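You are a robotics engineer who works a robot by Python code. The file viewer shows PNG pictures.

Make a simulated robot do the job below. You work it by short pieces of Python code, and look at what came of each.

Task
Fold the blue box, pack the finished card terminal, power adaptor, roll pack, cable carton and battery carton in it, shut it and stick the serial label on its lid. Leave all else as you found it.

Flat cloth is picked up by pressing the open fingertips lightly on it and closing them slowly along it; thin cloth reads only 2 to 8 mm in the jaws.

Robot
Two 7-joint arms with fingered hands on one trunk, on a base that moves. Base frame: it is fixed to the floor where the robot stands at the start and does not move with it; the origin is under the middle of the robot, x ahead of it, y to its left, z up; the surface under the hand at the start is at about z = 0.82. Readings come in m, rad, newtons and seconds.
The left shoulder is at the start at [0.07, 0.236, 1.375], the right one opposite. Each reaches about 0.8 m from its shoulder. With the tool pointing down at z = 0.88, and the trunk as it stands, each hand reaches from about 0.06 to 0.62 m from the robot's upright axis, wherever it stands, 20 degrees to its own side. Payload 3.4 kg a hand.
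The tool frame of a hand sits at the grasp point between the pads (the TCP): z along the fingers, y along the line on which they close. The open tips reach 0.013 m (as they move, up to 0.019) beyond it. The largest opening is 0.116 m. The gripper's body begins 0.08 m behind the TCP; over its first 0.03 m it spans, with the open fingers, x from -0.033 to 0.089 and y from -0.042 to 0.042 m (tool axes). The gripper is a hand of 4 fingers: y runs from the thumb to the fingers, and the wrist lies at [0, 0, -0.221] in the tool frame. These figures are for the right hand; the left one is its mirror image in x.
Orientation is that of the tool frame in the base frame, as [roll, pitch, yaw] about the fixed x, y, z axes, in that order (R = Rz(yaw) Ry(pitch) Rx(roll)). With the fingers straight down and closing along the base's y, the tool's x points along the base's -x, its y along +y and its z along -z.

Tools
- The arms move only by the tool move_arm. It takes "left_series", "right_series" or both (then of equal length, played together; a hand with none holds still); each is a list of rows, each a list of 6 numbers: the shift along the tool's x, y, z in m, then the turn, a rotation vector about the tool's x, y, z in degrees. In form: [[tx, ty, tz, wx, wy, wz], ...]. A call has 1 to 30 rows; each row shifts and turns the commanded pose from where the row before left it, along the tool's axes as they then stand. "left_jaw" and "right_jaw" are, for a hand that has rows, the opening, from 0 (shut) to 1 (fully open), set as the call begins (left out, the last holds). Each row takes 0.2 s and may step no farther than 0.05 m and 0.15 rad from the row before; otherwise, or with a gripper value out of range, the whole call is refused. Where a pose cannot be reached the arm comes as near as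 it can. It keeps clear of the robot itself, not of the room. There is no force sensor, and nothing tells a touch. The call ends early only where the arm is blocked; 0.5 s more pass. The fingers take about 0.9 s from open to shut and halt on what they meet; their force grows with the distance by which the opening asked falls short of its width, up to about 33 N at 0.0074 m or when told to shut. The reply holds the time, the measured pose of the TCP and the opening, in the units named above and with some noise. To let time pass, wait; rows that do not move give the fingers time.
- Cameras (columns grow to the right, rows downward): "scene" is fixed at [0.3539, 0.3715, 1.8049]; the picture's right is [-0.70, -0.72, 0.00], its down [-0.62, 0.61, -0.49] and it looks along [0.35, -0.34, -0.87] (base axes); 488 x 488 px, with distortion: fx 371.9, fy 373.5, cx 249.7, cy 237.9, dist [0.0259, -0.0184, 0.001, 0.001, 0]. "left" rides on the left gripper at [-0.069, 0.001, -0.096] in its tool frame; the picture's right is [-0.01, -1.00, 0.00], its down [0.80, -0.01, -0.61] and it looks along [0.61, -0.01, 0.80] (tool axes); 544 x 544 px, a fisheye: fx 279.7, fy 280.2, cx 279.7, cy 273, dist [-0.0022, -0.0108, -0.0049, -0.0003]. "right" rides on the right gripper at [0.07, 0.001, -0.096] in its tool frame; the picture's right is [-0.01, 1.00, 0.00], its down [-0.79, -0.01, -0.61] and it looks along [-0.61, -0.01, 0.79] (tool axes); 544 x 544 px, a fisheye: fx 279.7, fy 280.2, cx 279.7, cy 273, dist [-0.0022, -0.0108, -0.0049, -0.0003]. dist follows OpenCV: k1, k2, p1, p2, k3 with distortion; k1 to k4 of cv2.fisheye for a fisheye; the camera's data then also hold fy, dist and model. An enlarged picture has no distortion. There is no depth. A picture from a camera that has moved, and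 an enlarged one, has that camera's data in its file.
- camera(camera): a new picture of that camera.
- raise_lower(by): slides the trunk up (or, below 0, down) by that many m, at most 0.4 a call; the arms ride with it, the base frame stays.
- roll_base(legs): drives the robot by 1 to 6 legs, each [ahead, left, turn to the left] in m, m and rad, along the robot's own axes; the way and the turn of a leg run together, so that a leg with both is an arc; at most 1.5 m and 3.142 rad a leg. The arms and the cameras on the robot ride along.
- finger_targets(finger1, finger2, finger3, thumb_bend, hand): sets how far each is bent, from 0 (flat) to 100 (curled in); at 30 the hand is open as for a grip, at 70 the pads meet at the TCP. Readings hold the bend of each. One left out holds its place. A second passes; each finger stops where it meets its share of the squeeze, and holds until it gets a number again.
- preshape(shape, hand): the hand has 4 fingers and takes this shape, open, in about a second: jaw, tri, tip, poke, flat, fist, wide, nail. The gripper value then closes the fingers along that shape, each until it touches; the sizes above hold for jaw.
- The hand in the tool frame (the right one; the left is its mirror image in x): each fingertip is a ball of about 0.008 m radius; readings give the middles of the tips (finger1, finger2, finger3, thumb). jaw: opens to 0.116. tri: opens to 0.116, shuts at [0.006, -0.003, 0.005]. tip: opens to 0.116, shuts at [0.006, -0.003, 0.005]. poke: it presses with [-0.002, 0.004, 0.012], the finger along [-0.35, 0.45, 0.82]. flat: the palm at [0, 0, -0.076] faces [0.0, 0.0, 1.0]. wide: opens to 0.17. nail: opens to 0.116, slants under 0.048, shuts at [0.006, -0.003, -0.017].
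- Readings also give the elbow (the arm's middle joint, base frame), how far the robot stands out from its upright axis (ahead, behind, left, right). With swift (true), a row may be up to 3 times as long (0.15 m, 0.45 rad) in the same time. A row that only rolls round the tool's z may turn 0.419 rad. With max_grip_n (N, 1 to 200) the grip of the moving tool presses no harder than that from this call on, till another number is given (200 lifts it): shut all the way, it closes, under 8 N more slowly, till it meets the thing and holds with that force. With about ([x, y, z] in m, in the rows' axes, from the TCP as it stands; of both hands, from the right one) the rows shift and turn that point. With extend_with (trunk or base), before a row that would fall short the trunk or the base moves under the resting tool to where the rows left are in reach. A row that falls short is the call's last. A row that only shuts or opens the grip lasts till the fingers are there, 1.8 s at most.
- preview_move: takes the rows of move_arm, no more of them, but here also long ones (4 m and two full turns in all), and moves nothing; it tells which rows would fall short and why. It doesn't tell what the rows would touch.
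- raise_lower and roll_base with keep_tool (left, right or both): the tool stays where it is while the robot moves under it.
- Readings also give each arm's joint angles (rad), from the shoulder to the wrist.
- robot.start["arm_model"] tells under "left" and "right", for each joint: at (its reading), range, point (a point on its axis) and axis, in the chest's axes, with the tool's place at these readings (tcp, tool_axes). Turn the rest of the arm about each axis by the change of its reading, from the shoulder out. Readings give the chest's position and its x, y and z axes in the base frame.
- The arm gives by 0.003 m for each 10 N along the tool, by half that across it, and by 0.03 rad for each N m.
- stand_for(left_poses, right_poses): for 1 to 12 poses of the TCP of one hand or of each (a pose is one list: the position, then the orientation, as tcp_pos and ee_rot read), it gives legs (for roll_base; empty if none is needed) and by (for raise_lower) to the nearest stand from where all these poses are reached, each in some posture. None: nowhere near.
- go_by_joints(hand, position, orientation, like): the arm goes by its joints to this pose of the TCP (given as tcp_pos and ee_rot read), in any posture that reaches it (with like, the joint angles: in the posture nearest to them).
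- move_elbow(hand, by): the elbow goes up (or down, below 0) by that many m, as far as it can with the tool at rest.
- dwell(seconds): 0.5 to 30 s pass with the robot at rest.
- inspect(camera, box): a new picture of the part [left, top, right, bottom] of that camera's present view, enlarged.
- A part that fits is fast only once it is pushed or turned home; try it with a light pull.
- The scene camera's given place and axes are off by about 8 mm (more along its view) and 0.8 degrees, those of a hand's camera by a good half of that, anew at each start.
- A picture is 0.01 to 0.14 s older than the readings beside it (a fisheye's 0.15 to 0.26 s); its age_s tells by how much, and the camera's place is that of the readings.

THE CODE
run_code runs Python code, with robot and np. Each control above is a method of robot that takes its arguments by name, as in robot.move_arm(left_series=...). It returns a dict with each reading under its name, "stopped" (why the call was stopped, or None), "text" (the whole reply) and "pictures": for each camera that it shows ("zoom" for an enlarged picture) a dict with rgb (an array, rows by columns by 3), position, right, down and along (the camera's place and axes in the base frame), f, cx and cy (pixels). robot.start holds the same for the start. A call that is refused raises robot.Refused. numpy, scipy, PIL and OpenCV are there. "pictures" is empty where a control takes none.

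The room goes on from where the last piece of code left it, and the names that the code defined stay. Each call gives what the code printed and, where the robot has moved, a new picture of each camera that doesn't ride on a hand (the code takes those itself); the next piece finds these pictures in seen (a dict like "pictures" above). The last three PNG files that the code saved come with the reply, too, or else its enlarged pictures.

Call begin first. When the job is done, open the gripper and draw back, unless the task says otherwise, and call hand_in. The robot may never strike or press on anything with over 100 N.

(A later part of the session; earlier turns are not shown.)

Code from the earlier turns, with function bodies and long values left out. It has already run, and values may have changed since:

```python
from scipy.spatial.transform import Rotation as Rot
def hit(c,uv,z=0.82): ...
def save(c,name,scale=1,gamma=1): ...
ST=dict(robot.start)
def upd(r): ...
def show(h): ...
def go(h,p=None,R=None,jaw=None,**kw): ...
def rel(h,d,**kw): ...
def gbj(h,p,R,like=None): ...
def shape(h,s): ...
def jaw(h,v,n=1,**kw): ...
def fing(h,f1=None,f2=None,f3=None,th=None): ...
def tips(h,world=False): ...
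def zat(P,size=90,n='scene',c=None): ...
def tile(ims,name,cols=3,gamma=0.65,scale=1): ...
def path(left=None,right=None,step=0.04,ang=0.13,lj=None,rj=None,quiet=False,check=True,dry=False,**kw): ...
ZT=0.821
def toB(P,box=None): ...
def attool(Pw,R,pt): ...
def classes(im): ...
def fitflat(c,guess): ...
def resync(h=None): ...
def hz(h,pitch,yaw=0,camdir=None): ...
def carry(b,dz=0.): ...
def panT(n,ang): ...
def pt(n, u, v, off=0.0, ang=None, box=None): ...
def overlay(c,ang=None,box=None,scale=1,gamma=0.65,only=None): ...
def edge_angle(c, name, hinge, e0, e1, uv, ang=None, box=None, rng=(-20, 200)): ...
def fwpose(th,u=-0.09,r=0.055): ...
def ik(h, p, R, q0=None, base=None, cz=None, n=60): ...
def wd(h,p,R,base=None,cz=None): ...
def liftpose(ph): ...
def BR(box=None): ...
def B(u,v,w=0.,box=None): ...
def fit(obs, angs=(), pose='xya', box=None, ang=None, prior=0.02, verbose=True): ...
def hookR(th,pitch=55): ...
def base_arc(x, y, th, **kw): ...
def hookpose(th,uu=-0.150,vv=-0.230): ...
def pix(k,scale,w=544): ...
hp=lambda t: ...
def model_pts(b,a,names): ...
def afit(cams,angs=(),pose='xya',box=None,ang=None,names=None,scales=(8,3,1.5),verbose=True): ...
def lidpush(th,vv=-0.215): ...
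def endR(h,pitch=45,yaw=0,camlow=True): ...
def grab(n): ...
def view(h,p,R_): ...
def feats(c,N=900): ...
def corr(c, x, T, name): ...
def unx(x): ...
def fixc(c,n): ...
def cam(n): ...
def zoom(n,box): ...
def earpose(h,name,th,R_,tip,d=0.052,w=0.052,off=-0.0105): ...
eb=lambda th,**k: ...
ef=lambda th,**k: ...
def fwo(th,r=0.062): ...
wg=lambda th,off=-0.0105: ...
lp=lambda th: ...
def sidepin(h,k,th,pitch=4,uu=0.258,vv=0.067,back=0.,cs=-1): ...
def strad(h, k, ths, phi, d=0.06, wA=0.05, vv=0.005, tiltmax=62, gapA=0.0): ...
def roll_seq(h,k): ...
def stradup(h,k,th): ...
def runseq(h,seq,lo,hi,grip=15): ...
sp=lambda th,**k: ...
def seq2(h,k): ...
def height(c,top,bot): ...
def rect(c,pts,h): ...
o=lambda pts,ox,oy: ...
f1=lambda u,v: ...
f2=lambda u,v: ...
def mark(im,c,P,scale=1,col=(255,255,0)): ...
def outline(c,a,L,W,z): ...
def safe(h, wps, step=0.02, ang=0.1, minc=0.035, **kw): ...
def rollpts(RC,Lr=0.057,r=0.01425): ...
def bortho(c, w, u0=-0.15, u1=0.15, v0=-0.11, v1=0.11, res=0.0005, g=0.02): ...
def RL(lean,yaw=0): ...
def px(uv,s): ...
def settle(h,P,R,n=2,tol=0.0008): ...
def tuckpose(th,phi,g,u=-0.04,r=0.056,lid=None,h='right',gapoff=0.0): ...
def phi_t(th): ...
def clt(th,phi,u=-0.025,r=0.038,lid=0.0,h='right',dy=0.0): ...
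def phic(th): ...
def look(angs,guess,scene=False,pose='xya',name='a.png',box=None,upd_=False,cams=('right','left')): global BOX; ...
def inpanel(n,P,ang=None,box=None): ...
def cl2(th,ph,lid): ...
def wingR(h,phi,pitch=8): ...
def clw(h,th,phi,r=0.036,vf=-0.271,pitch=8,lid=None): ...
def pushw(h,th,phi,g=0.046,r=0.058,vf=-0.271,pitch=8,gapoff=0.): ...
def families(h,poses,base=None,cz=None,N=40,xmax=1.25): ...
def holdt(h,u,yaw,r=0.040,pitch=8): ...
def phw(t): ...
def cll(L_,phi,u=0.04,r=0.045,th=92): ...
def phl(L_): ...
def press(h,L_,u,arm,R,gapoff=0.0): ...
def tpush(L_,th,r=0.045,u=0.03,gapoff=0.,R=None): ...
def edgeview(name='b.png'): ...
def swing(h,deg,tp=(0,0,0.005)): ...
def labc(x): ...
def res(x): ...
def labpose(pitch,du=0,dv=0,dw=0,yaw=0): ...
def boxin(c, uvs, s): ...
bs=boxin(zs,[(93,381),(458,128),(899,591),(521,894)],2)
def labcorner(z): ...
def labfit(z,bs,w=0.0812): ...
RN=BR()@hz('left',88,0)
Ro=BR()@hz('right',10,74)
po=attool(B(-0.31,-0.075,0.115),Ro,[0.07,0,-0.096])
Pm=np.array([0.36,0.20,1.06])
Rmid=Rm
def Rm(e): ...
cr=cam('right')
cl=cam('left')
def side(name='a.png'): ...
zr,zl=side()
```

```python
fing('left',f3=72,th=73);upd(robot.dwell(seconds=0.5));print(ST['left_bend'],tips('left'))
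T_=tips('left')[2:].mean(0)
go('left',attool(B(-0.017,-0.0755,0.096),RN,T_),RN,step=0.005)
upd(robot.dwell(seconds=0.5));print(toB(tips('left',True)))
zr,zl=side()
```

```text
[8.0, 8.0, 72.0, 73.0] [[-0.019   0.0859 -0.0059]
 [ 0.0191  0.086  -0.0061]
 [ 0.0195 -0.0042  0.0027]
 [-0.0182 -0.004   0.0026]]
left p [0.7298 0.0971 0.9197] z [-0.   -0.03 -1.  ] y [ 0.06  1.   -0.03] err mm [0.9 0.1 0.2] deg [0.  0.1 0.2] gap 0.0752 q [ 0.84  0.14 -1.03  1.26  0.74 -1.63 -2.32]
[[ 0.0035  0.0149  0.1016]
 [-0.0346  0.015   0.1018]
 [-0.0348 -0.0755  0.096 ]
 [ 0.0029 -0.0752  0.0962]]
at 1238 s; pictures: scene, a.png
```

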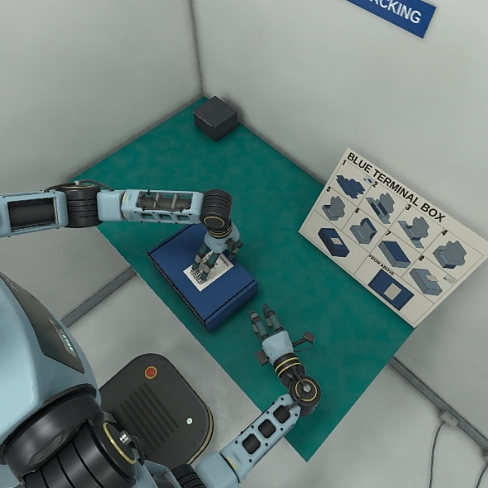

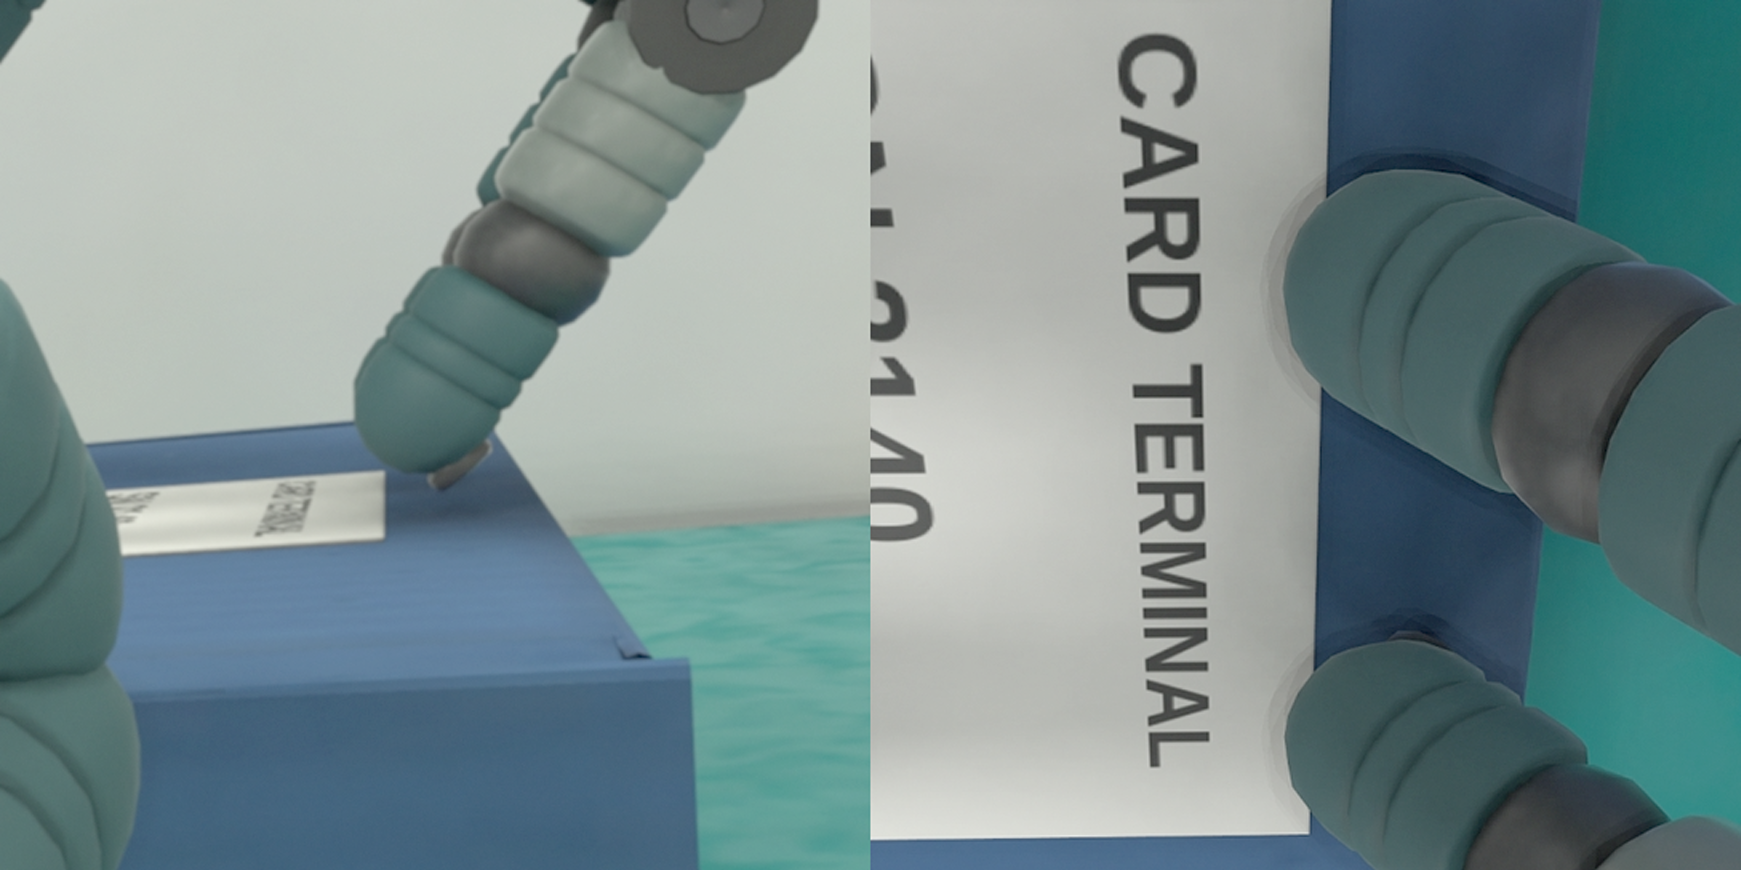

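```python
rel('left',[0,0,-0.0042],step=0.0015)
upd(robot.dwell(seconds=0.5));print(toB(tips('left',True)))
zr,zl=side()
```

```text
left p [0.7287 0.0974 0.9152] z [-0.   -0.03 -1.  ] y [ 0.06  1.   -0.03] err mm [-0.2  0.4 -0.1] deg [ 0.  -0.   0.2] gap 0.0752 q [ 0.84  0.14 -1.04  1.25  0.74 -1.62 -2.32]
[[ 0.0022  0.015   0.0967]
 [-0.0359  0.015   0.0969]
 [-0.036  -0.0755  0.0912]
 [ 0.0017 -0.0752  0.0914]]
at 1240 s; pictures: scene, a.png
```

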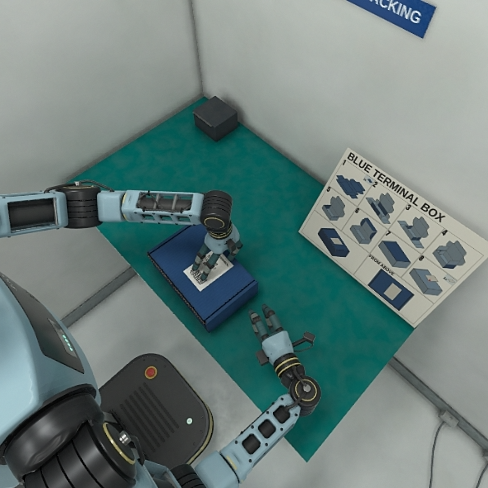

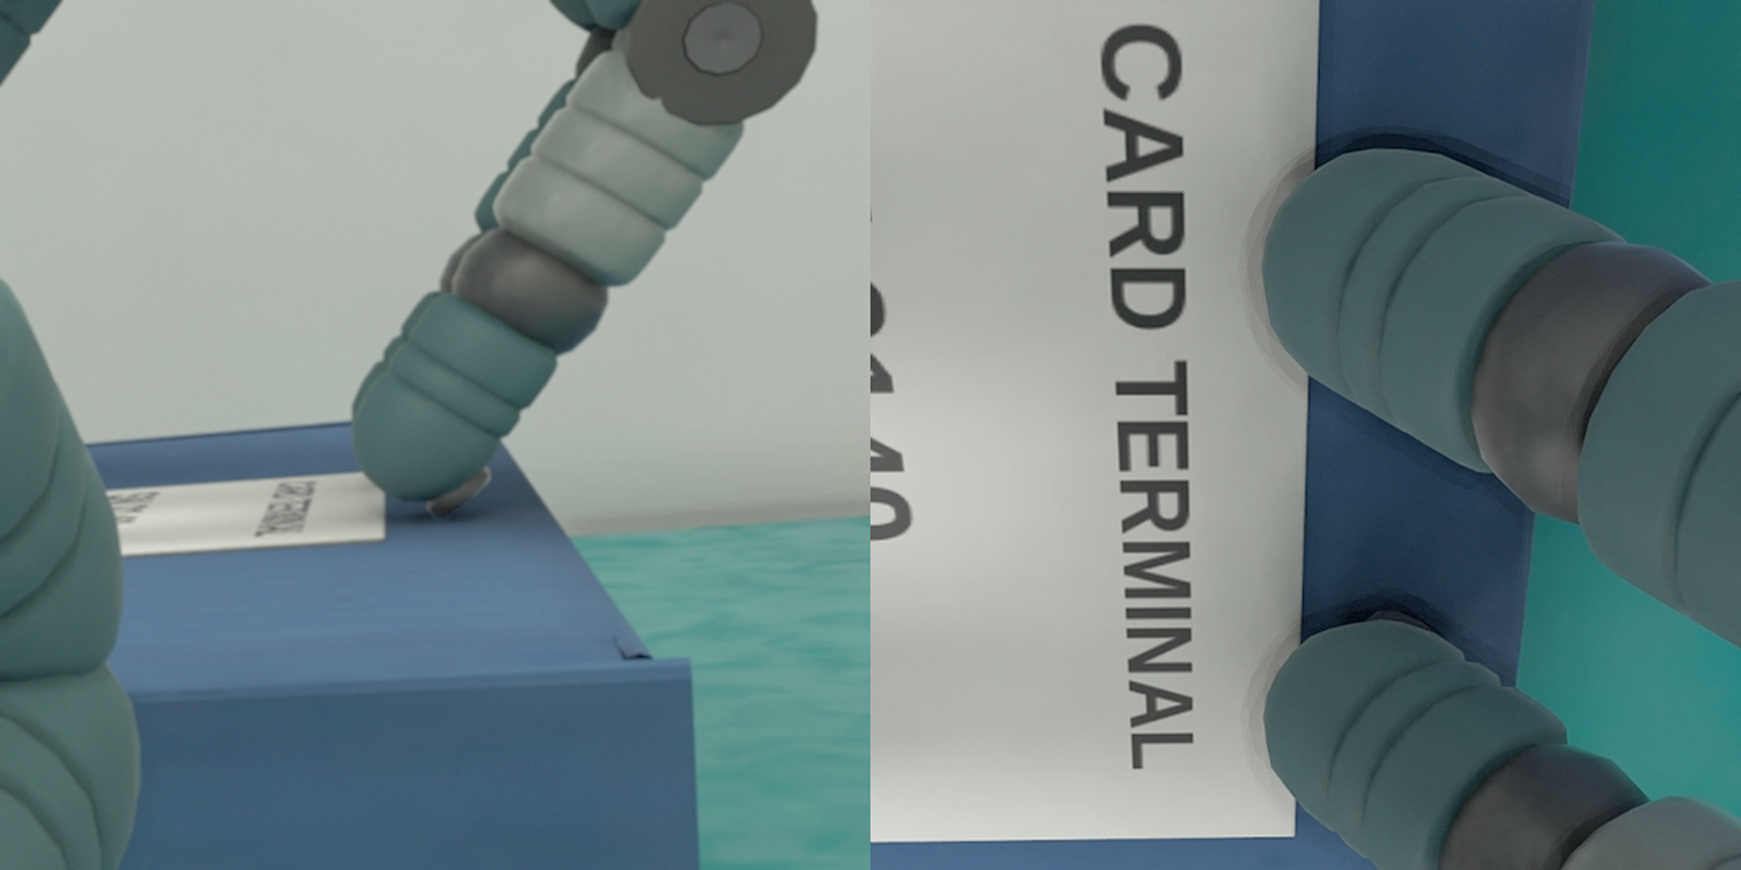

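```python
rel('left',[0,0,-0.0009],step=0.001,quiet=True)
zr0,_=side('b.png')
rel('left',BR()@np.array([0,0.008,0]),step=0.002)
upd(robot.dwell(seconds=0.5));print(toB(tips('left',True)))
zr,zl=side()
```

```text
left p [0.7295 0.1047 0.9161] z [-0.   -0.04 -1.  ] y [ 0.06  1.   -0.04] err mm [ 0.1 -0.3  1.7] deg [-0.1 -0.1  0.1] gap 0.0741 q [ 0.83  0.16 -1.04  1.29  0.73 -1.63 -2.31]
[[ 0.0033  0.0219  0.0987]
 [-0.0348  0.022   0.0988]
 [-0.0349 -0.0695  0.092 ]
 [ 0.0033 -0.0683  0.0917]]
at 1242 s; pictures: scene, b.png, a.png
```

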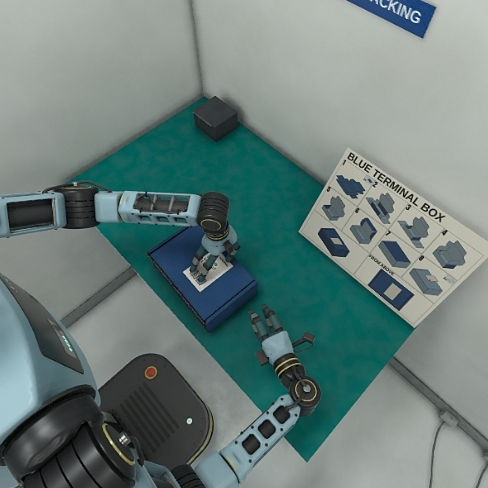

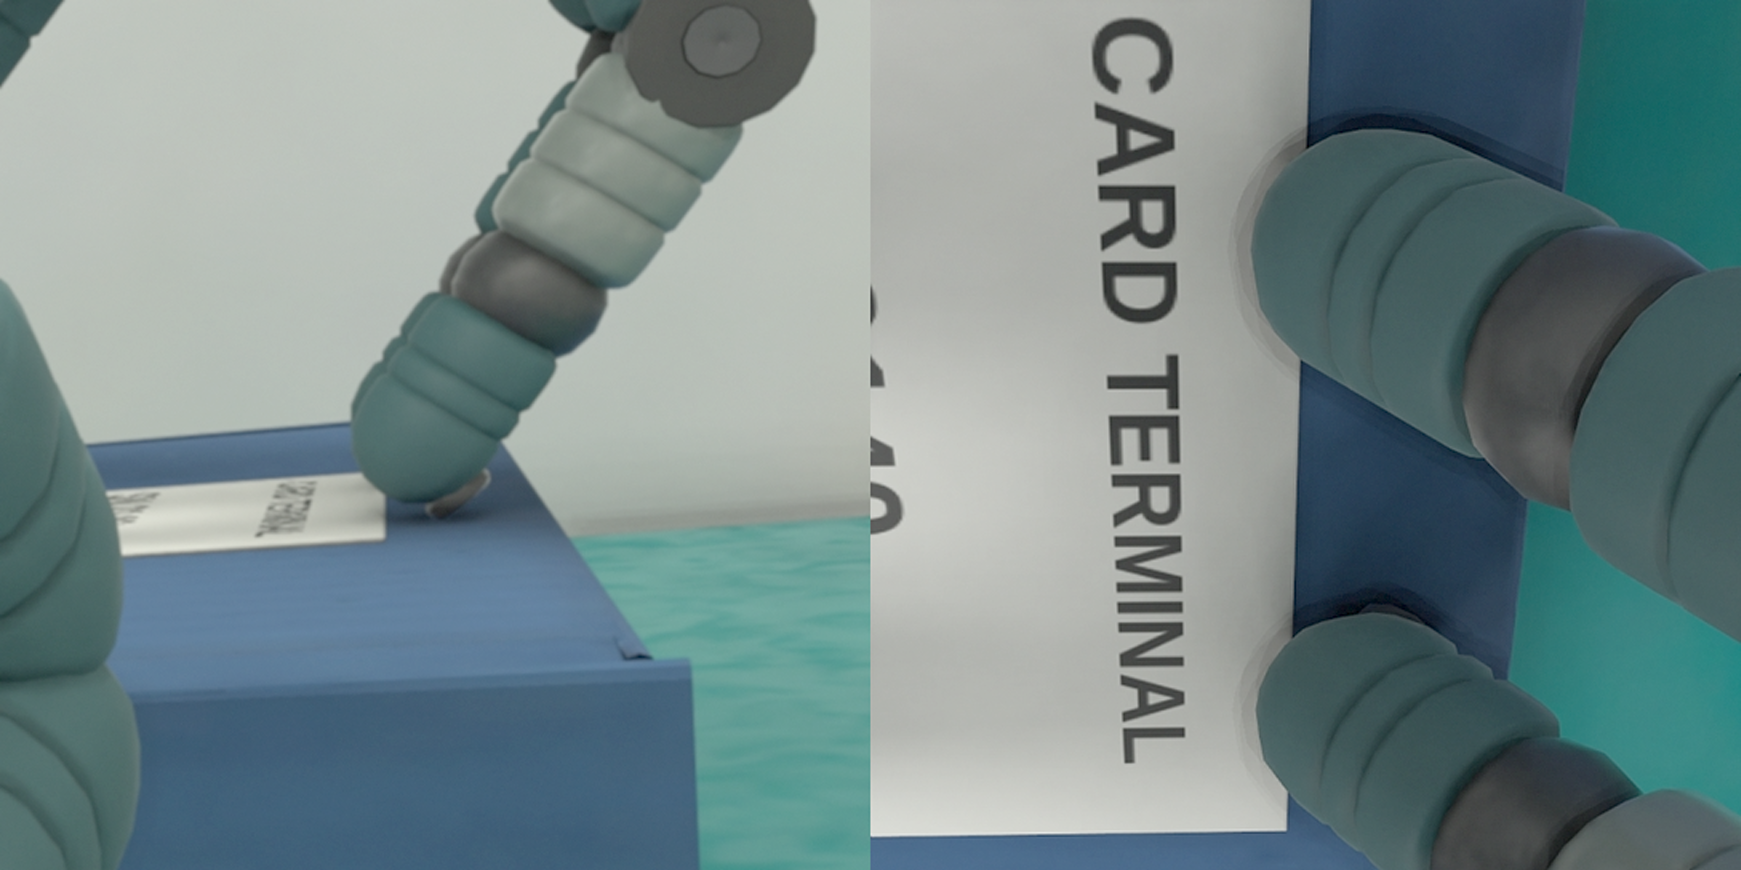

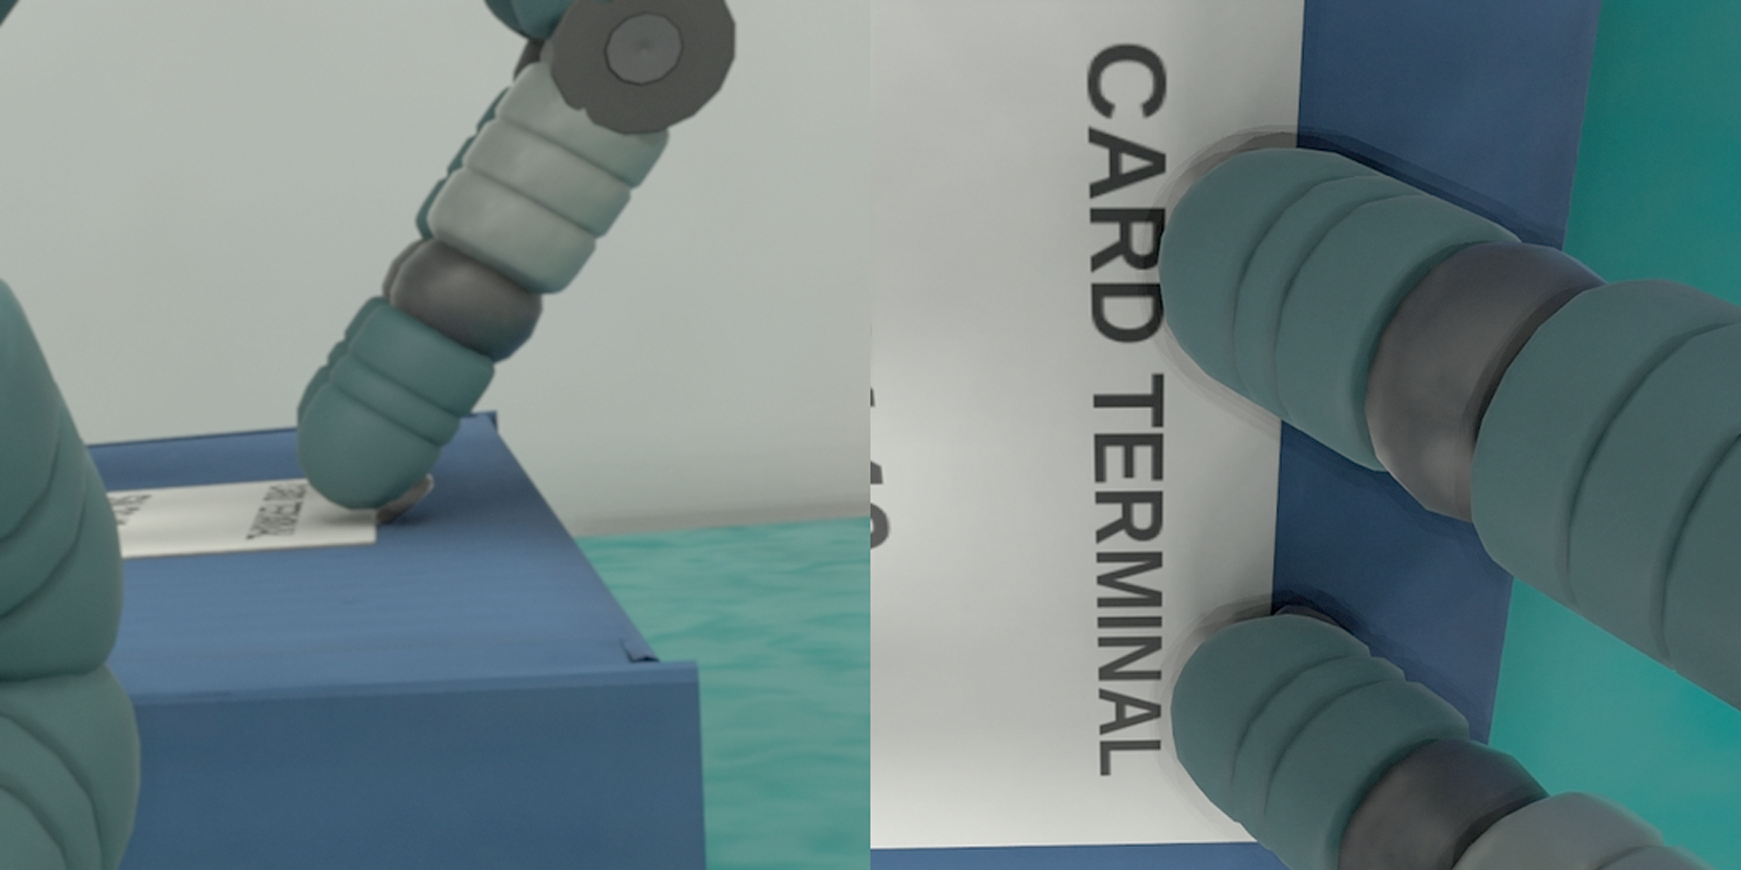

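```python
rel('left',BR()@np.array([-0.002,0.008,0.0]),step=0.002)
upd(robot.dwell(seconds=0.5));print(toB(tips('left',True)))
zr,zl=side()
zs=zat(B(-0.01,0,0.09),135);save(zs['rgb'],'b.png',2,0.7)
```

```text
left p [0.7288 0.1115 0.9161] z [-0.   -0.03 -1.  ] y [ 0.06  1.   -0.03] err mm [ 0.9 -1.6  1.7] deg [ 0.1 -0.1  0.2] gap 0.0748 q [ 0.81  0.17 -1.04  1.34  0.73 -1.64 -2.28]
[[ 0.0007  0.031   0.0976]
 [-0.0374  0.0309  0.0977]
 [-0.0375 -0.0586  0.0912]
 [ 0.0008 -0.0589  0.0924]]
at 1245 s; pictures: scene, a.png, b.png
```

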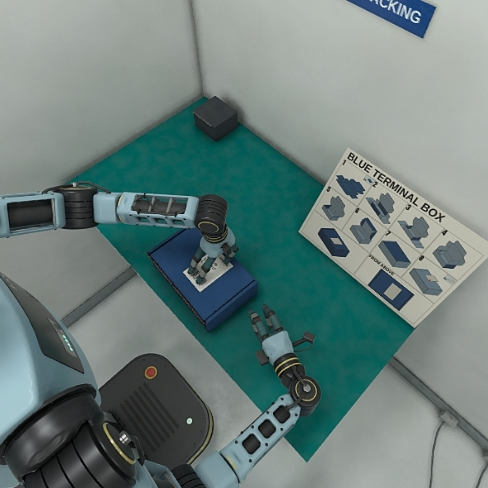

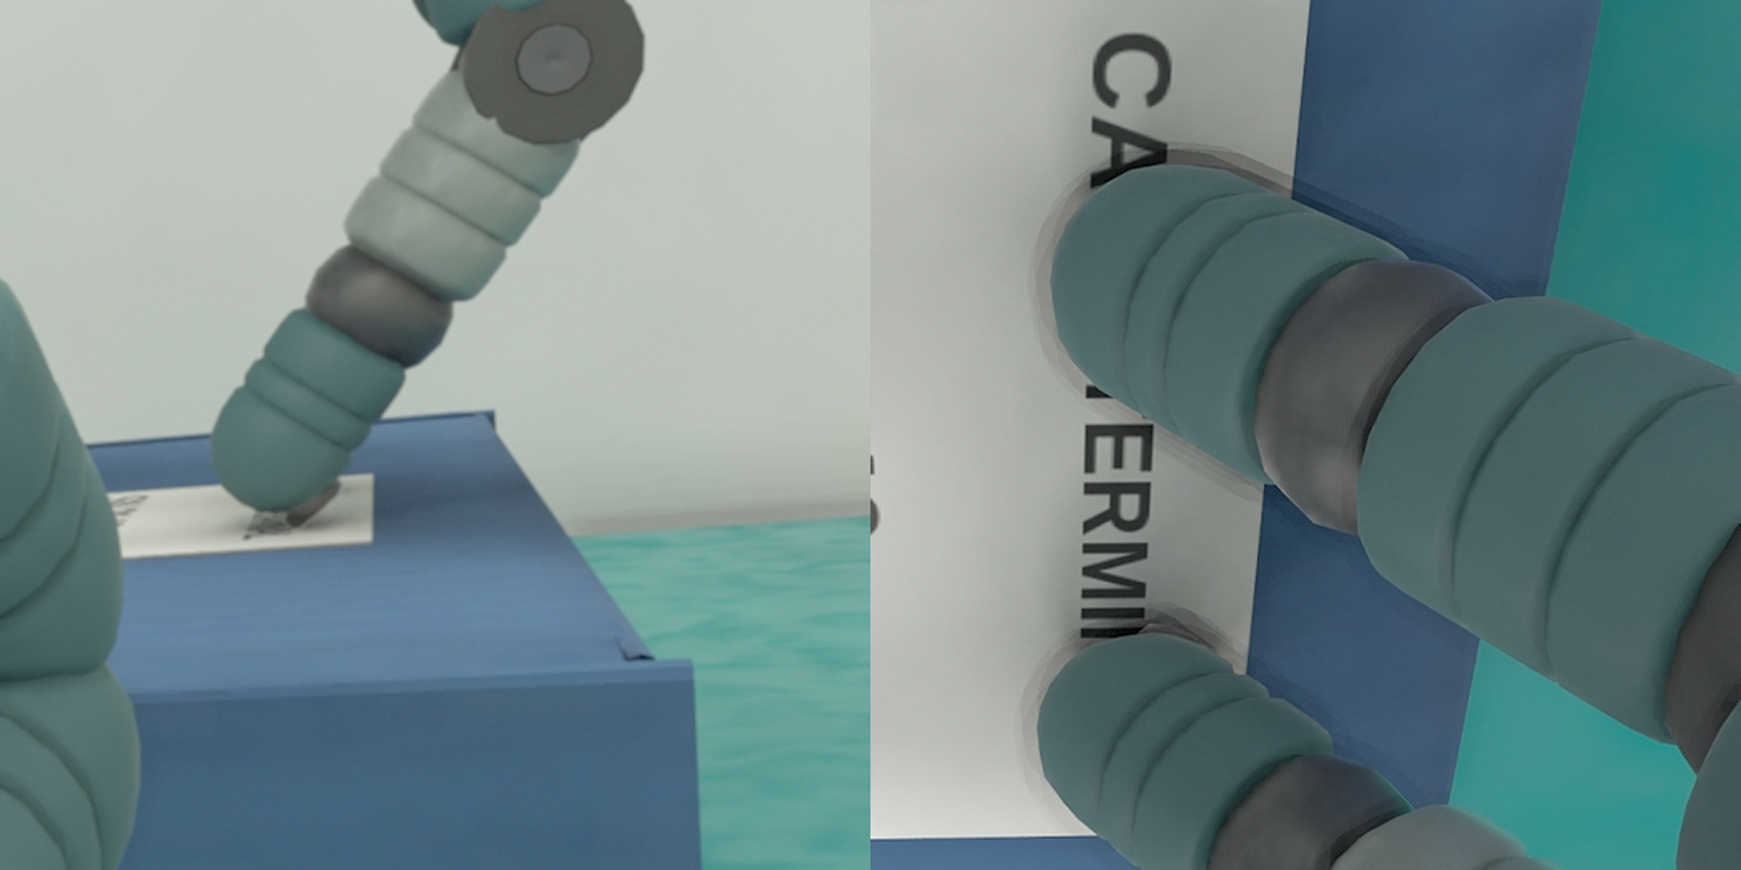

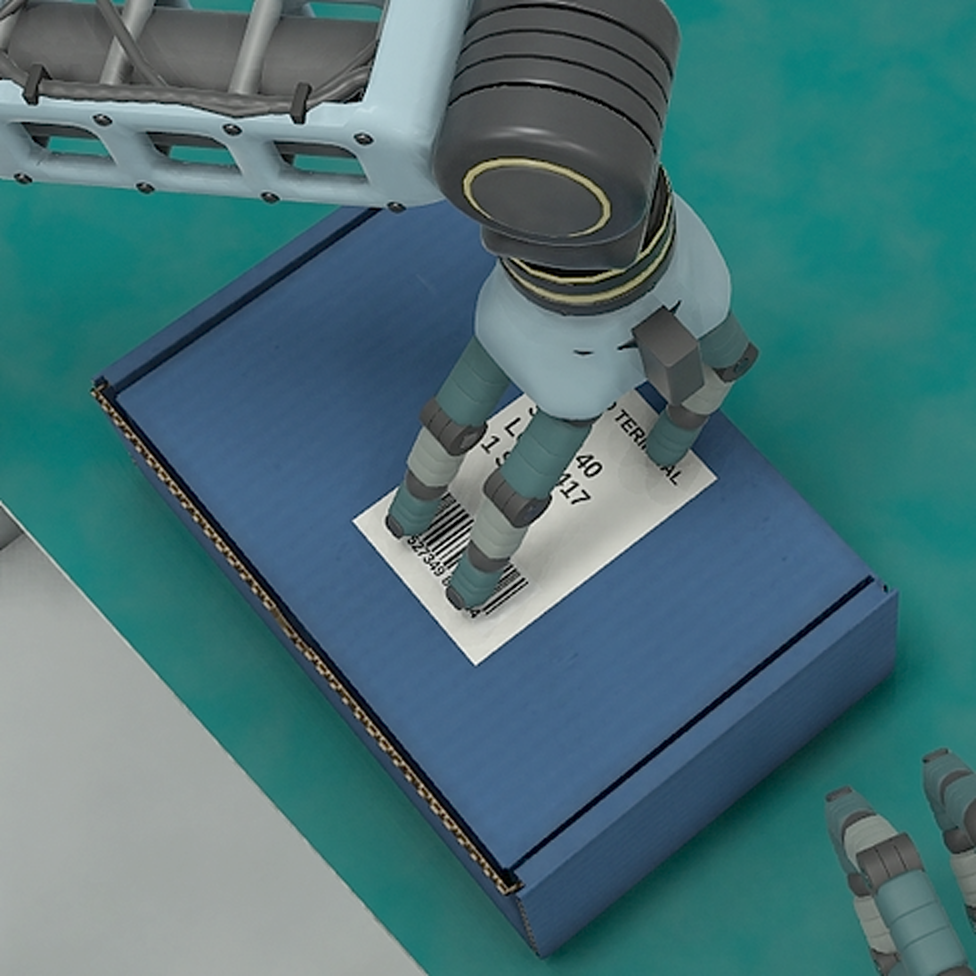

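```python
rel('left',[0,0,0.05],step=0.008)
shape('left','nail');jaw('left',0.22,5)
print(ST['left_bend'],ST['left_finger_gap'],tips('left'))
go('left',B(-0.017,-0.06,0.105),RN,step=0.008)
cr=cam('right');zr=zat(B(-0.017,-0.06,0.105),110,'right',cr);cl=cam('left')
zs=zat(B(-0.01,0,0.09),135)
tile([np.rot90(zr['rgb'],-1),cl,zs],'a.png',3,0.6,1.2)
print(toB(tips('left',True)))
```

```text
left p [0.7266 0.1125 0.965 ] z [-0.   -0.03 -1.  ] y [ 0.06  1.   -0.03] err mm [-1.3 -0.6  0.6] deg [ 0.  -0.   0.2] gap 0.0752 q [ 0.86  0.18 -1.    1.43  0.78 -1.77 -2.25]
[66.0, 66.0, 66.0, 48.0] 0.0256 [[-0.0185  0.0215 -0.0173]
 [ 0.0187  0.0212 -0.0168]
 [ 0.0186 -0.0213 -0.0178]
 [-0.0191 -0.0209 -0.0166]]
left p [0.7284 0.1084 0.9266] z [ 0.   -0.03 -1.  ] y [ 0.06  1.   -0.03] err mm [-0.5  0.1  0.6] deg [ 0.1 -0.1  0.2] gap 0.0257 q [ 0.83  0.17 -1.04  1.33  0.74 -1.66 -2.29]
[[ 0.0009 -0.0378  0.1222]
 [-0.0363 -0.0383  0.1216]
 [-0.036  -0.0803  0.123 ]
 [ 0.0016 -0.0802  0.1229]]
at 1251 s; pictures: scene, a.png
```

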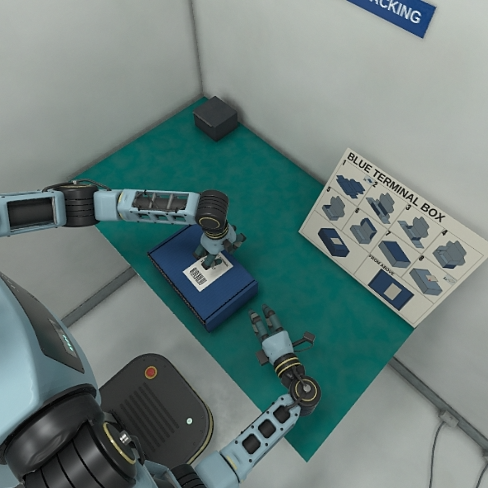

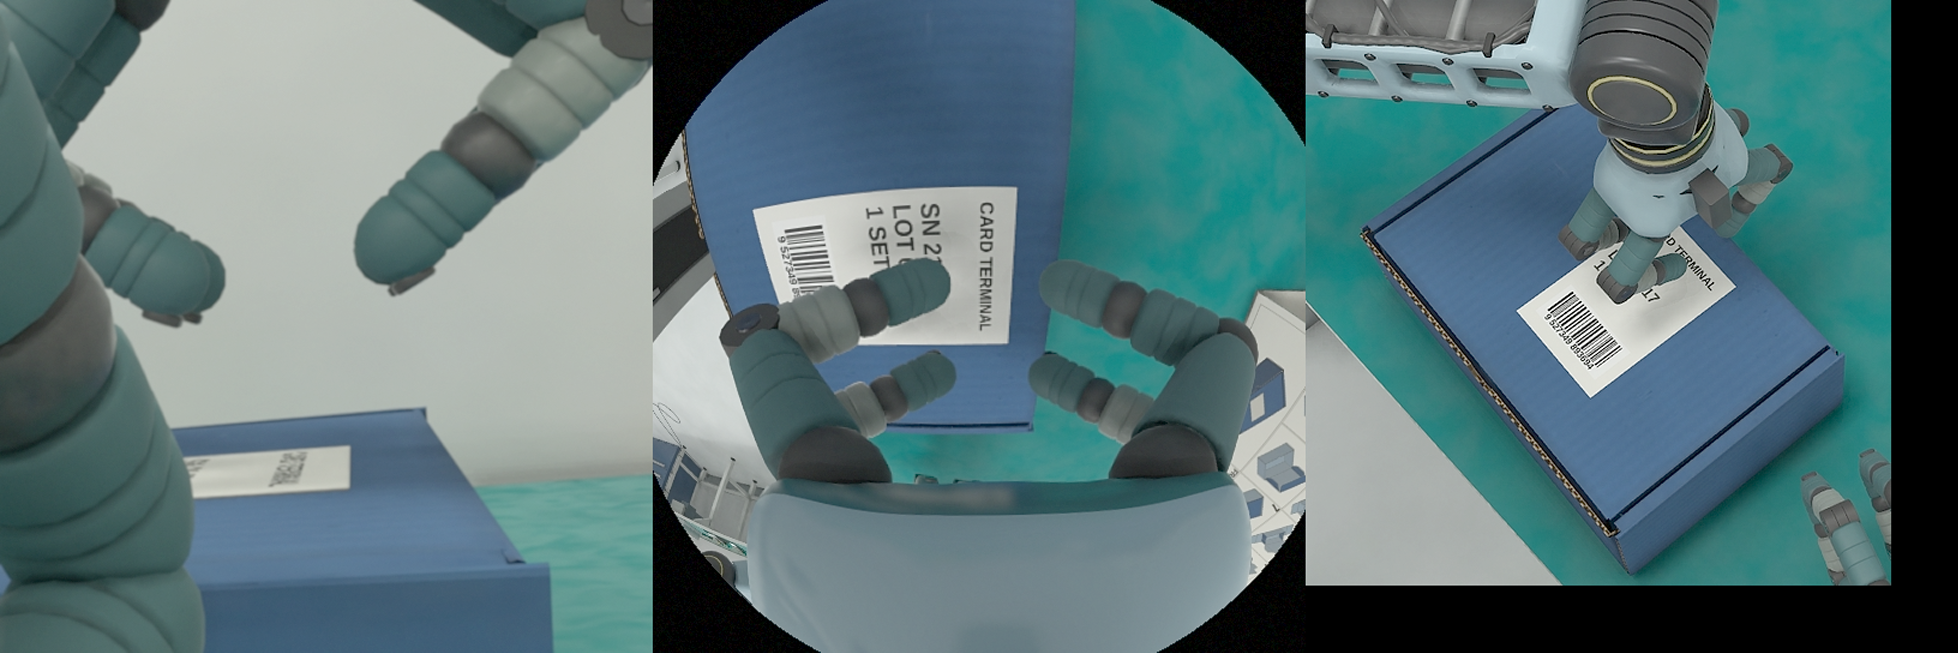

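```python
print(np.round([toB(hit(zs,px((u-1305.6,v),1.2),ZT+0.0812),bs) for u,v in [(1517,309),(1591,399),(1736,286)]],4))
RN=BR()@hz('left',94,0)
T_=tips('left')[2:].mean(0)
go('left',attool(B(-0.017,-0.0745,0.108),RN,T_),RN,step=0.005,quiet=True)
go('left',attool(B(-0.017,-0.0745,0.095),RN,T_),RN,step=0.004)
upd(robot.dwell(seconds=0.5));print(toB(tips('left',True)))
zr,zl=side()
```

```text
[[ 0.0218  0.0459  0.0812]
 [-0.0554  0.0472  0.0812]
 [-0.0549 -0.0662  0.0812]]
left p [0.7285 0.1152 0.9012] z [ 0.01  0.07 -1.  ] y [0.06 1.   0.07] err mm [-0.6 -0.6  0.4] deg [-0.1 -0.1  0.3] gap 0.0257 q [ 0.83  0.11 -1.04  1.18  0.79 -1.66 -2.35]
[[ 0.0006 -0.0326  0.0987]
 [-0.0366 -0.033   0.0982]
 [-0.0362 -0.0749  0.0952]
 [ 0.0014 -0.0748  0.0952]]
at 1254 s; pictures: scene, a.png
```

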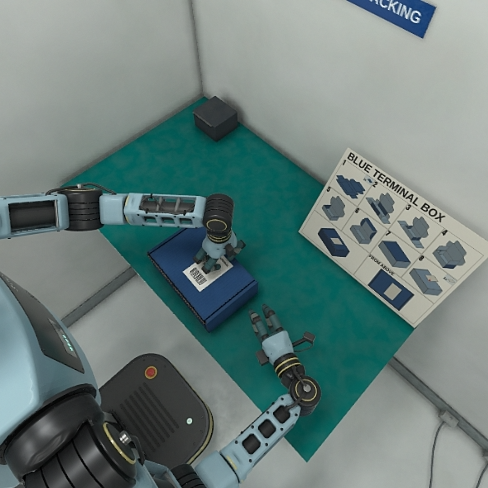

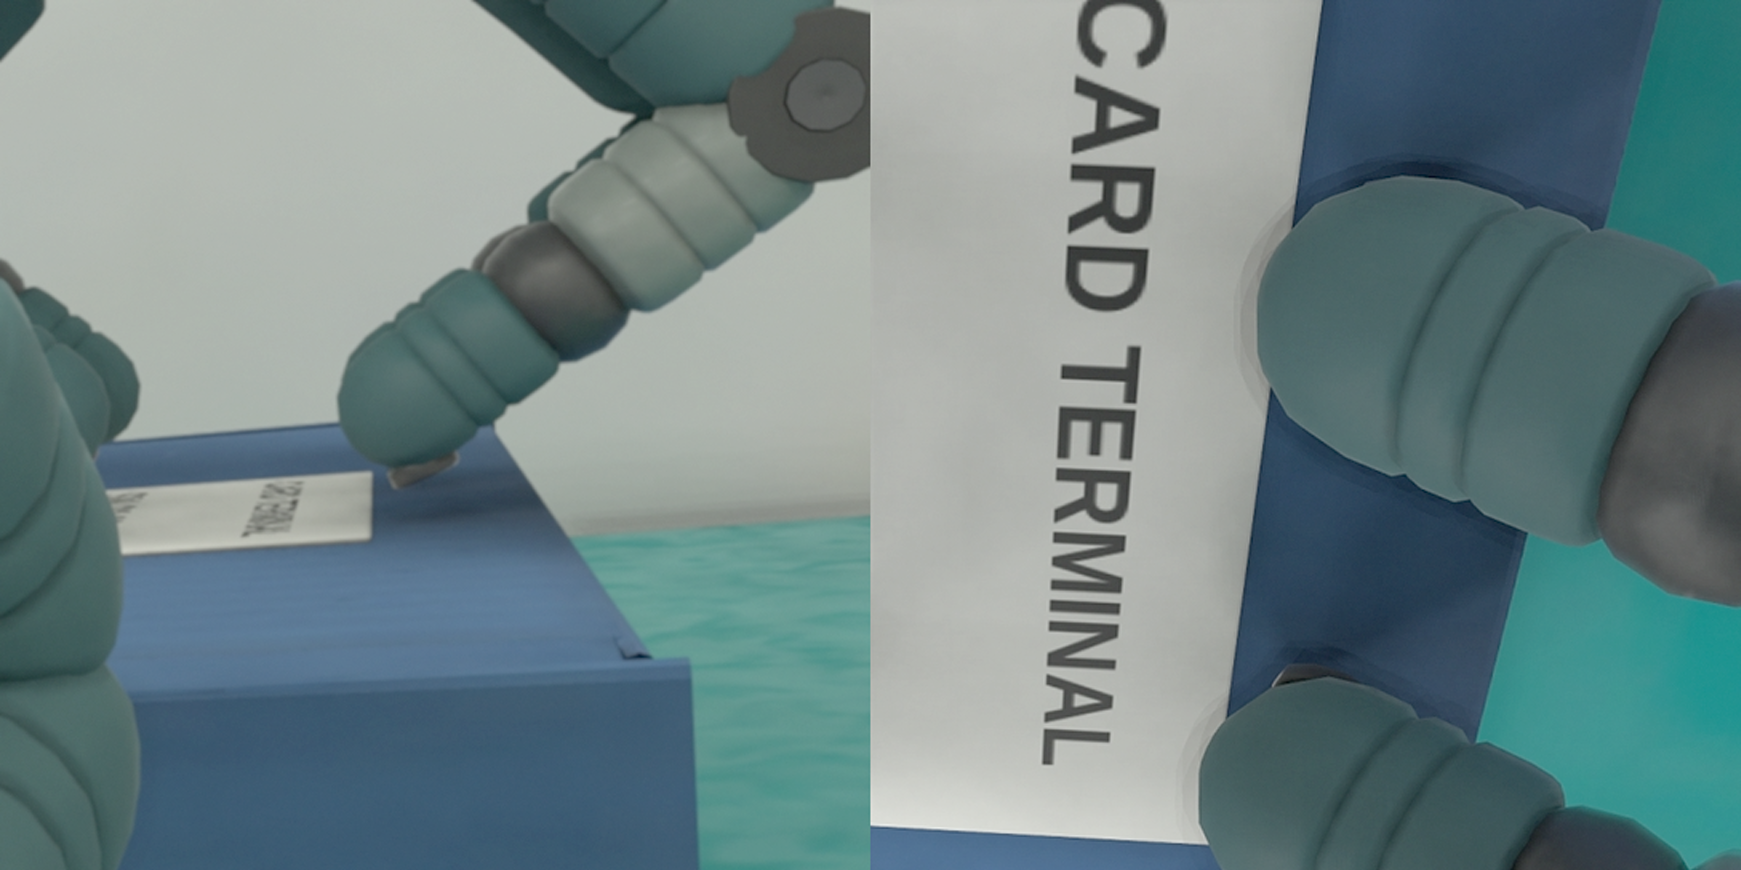

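```python
rel('left',BR()@np.array([0,-0.0015,-0.0046]),step=0.0015)
upd(robot.dwell(seconds=0.5));print(toB(tips('left',True)))
zr0,_=side('b.png')
rel('left',BR()@np.array([0,0.0065,0]),step=0.0015)
upd(robot.dwell(seconds=0.5));print(toB(tips('left',True)))
zr,zl=side()
```

```text
left p [0.73   0.1136 0.8969] z [ 0.01  0.07 -1.  ] y [0.06 1.   0.07] err mm [ 1.  -0.7  0.7] deg [-0.1 -0.1  0. ] gap 0.0257 q [ 0.83  0.11 -1.04  1.17  0.79 -1.64 -2.35]
[[ 0.002  -0.0343  0.0947]
 [-0.0352 -0.0347  0.0941]
 [-0.0348 -0.0765  0.0911]
 [ 0.0028 -0.0765  0.0911]]
left p [0.7295 0.1189 0.8985] z [ 0.01  0.07 -1.  ] y [0.06 1.   0.07] err mm [ 0.1 -1.9  2.3] deg [-0.2 -0.1  0.1] gap 0.0261 q [ 0.82  0.12 -1.04  1.2   0.78 -1.65 -2.34]
[[ 0.0014 -0.0288  0.0963]
 [-0.0358 -0.0291  0.0957]
 [-0.036  -0.072   0.0925]
 [ 0.0016 -0.0716  0.0929]]
at 1257 s; pictures: scene, b.png, a.png
```

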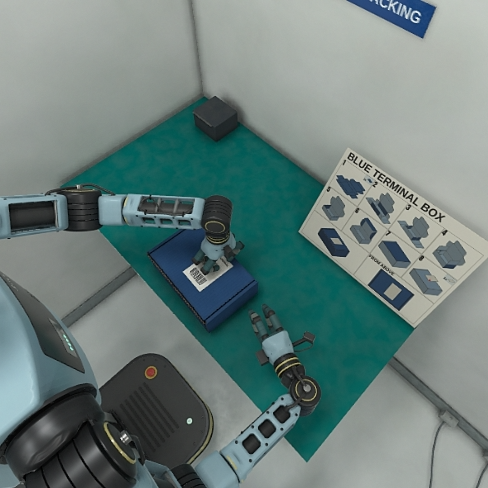

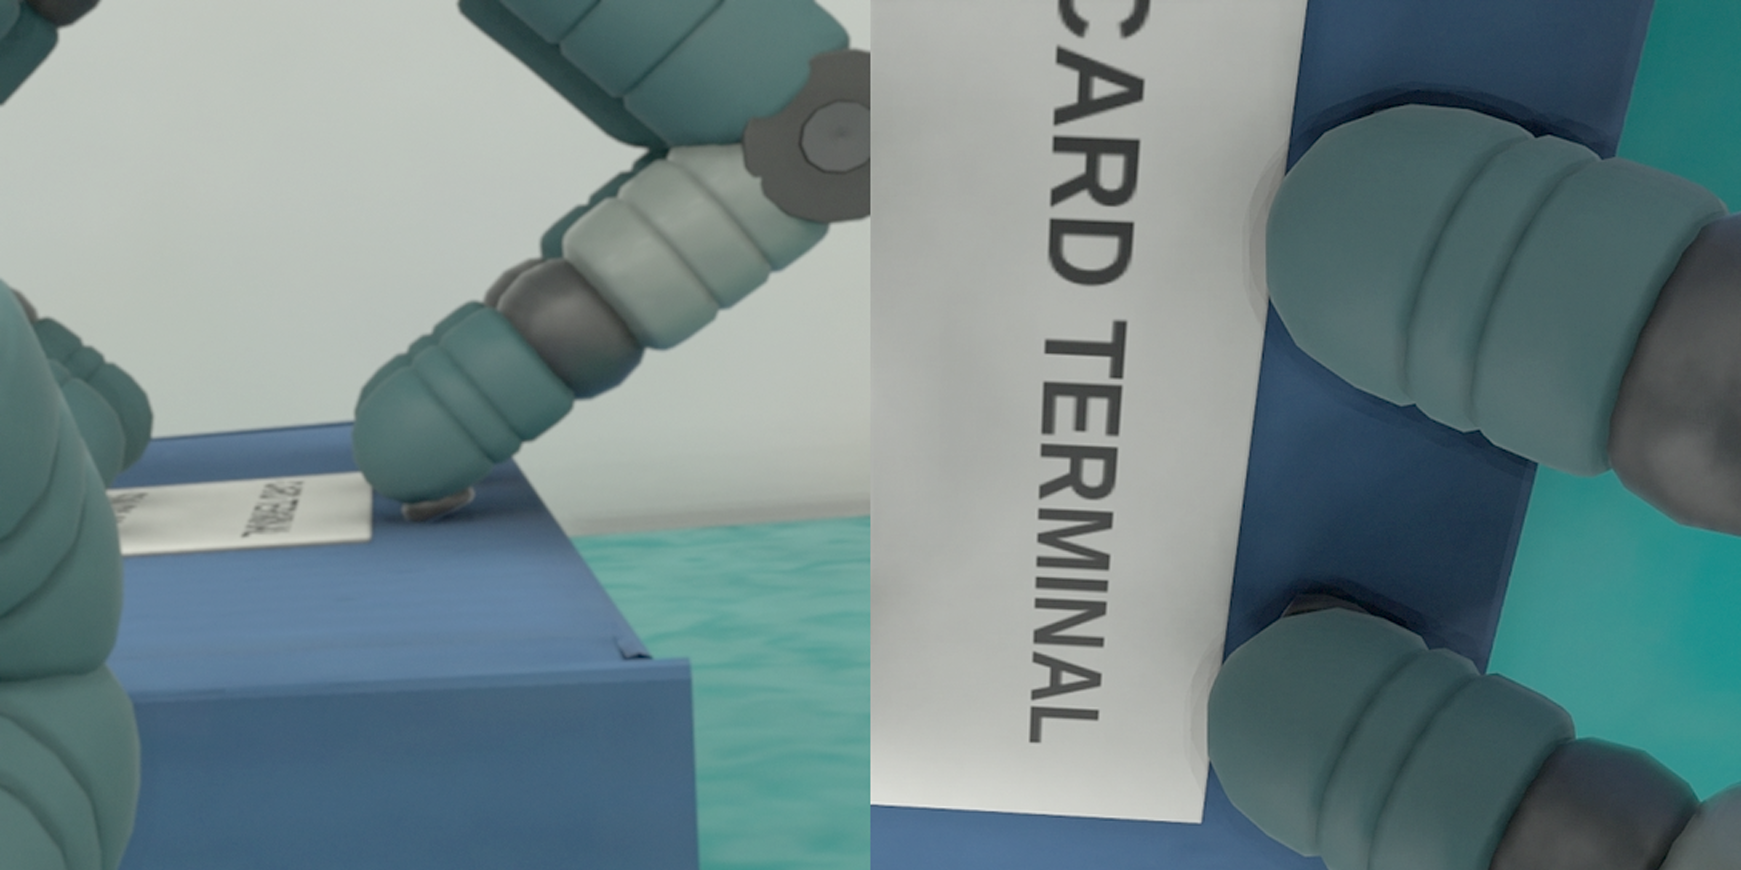

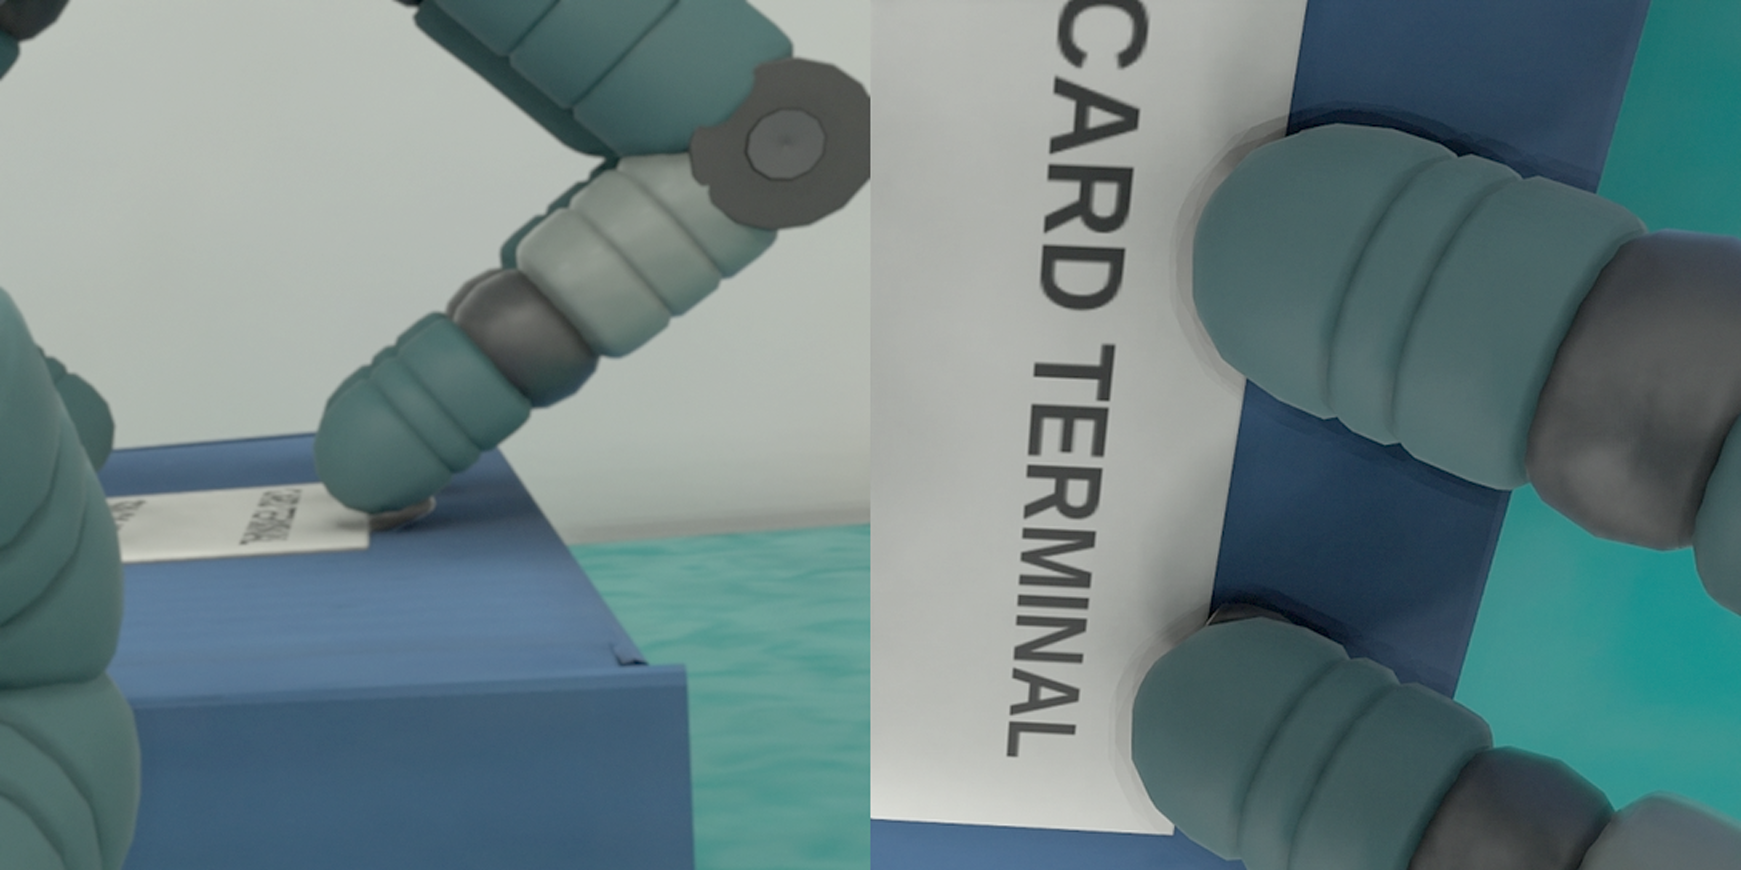

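```python
rel('left',BR()@np.array([0,0.0025,0]),step=0.0012)
upd(robot.dwell(seconds=0.5));print(toB(tips('left',True)));show('left')
zr,zl=side()
```

```text
left p [0.7298 0.1221 0.8977] z [ 0.01  0.07 -1.  ] y [0.06 1.   0.07] err mm [ 0.3 -1.2  1.5] deg [-0.2 -0.1  0.2] gap 0.0261 q [ 0.82  0.13 -1.04  1.22  0.78 -1.66 -2.33]
[[ 0.0016 -0.0242  0.0958]
 [-0.0356 -0.0245  0.0952]
 [-0.0353 -0.0629  0.0943]
 [ 0.0031 -0.067   0.0927]]
left p [0.73   0.1238 0.898 ] z [ 0.01  0.07 -1.  ] y [0.06 1.   0.07] err mm [0.5 0.5 1.8] deg [-0.1 -0.1  0.1] gap 0.0255 q [ 0.81  0.13 -1.04  1.22  0.78 -1.66 -2.33]
at 1259 s; pictures: scene, a.png
```

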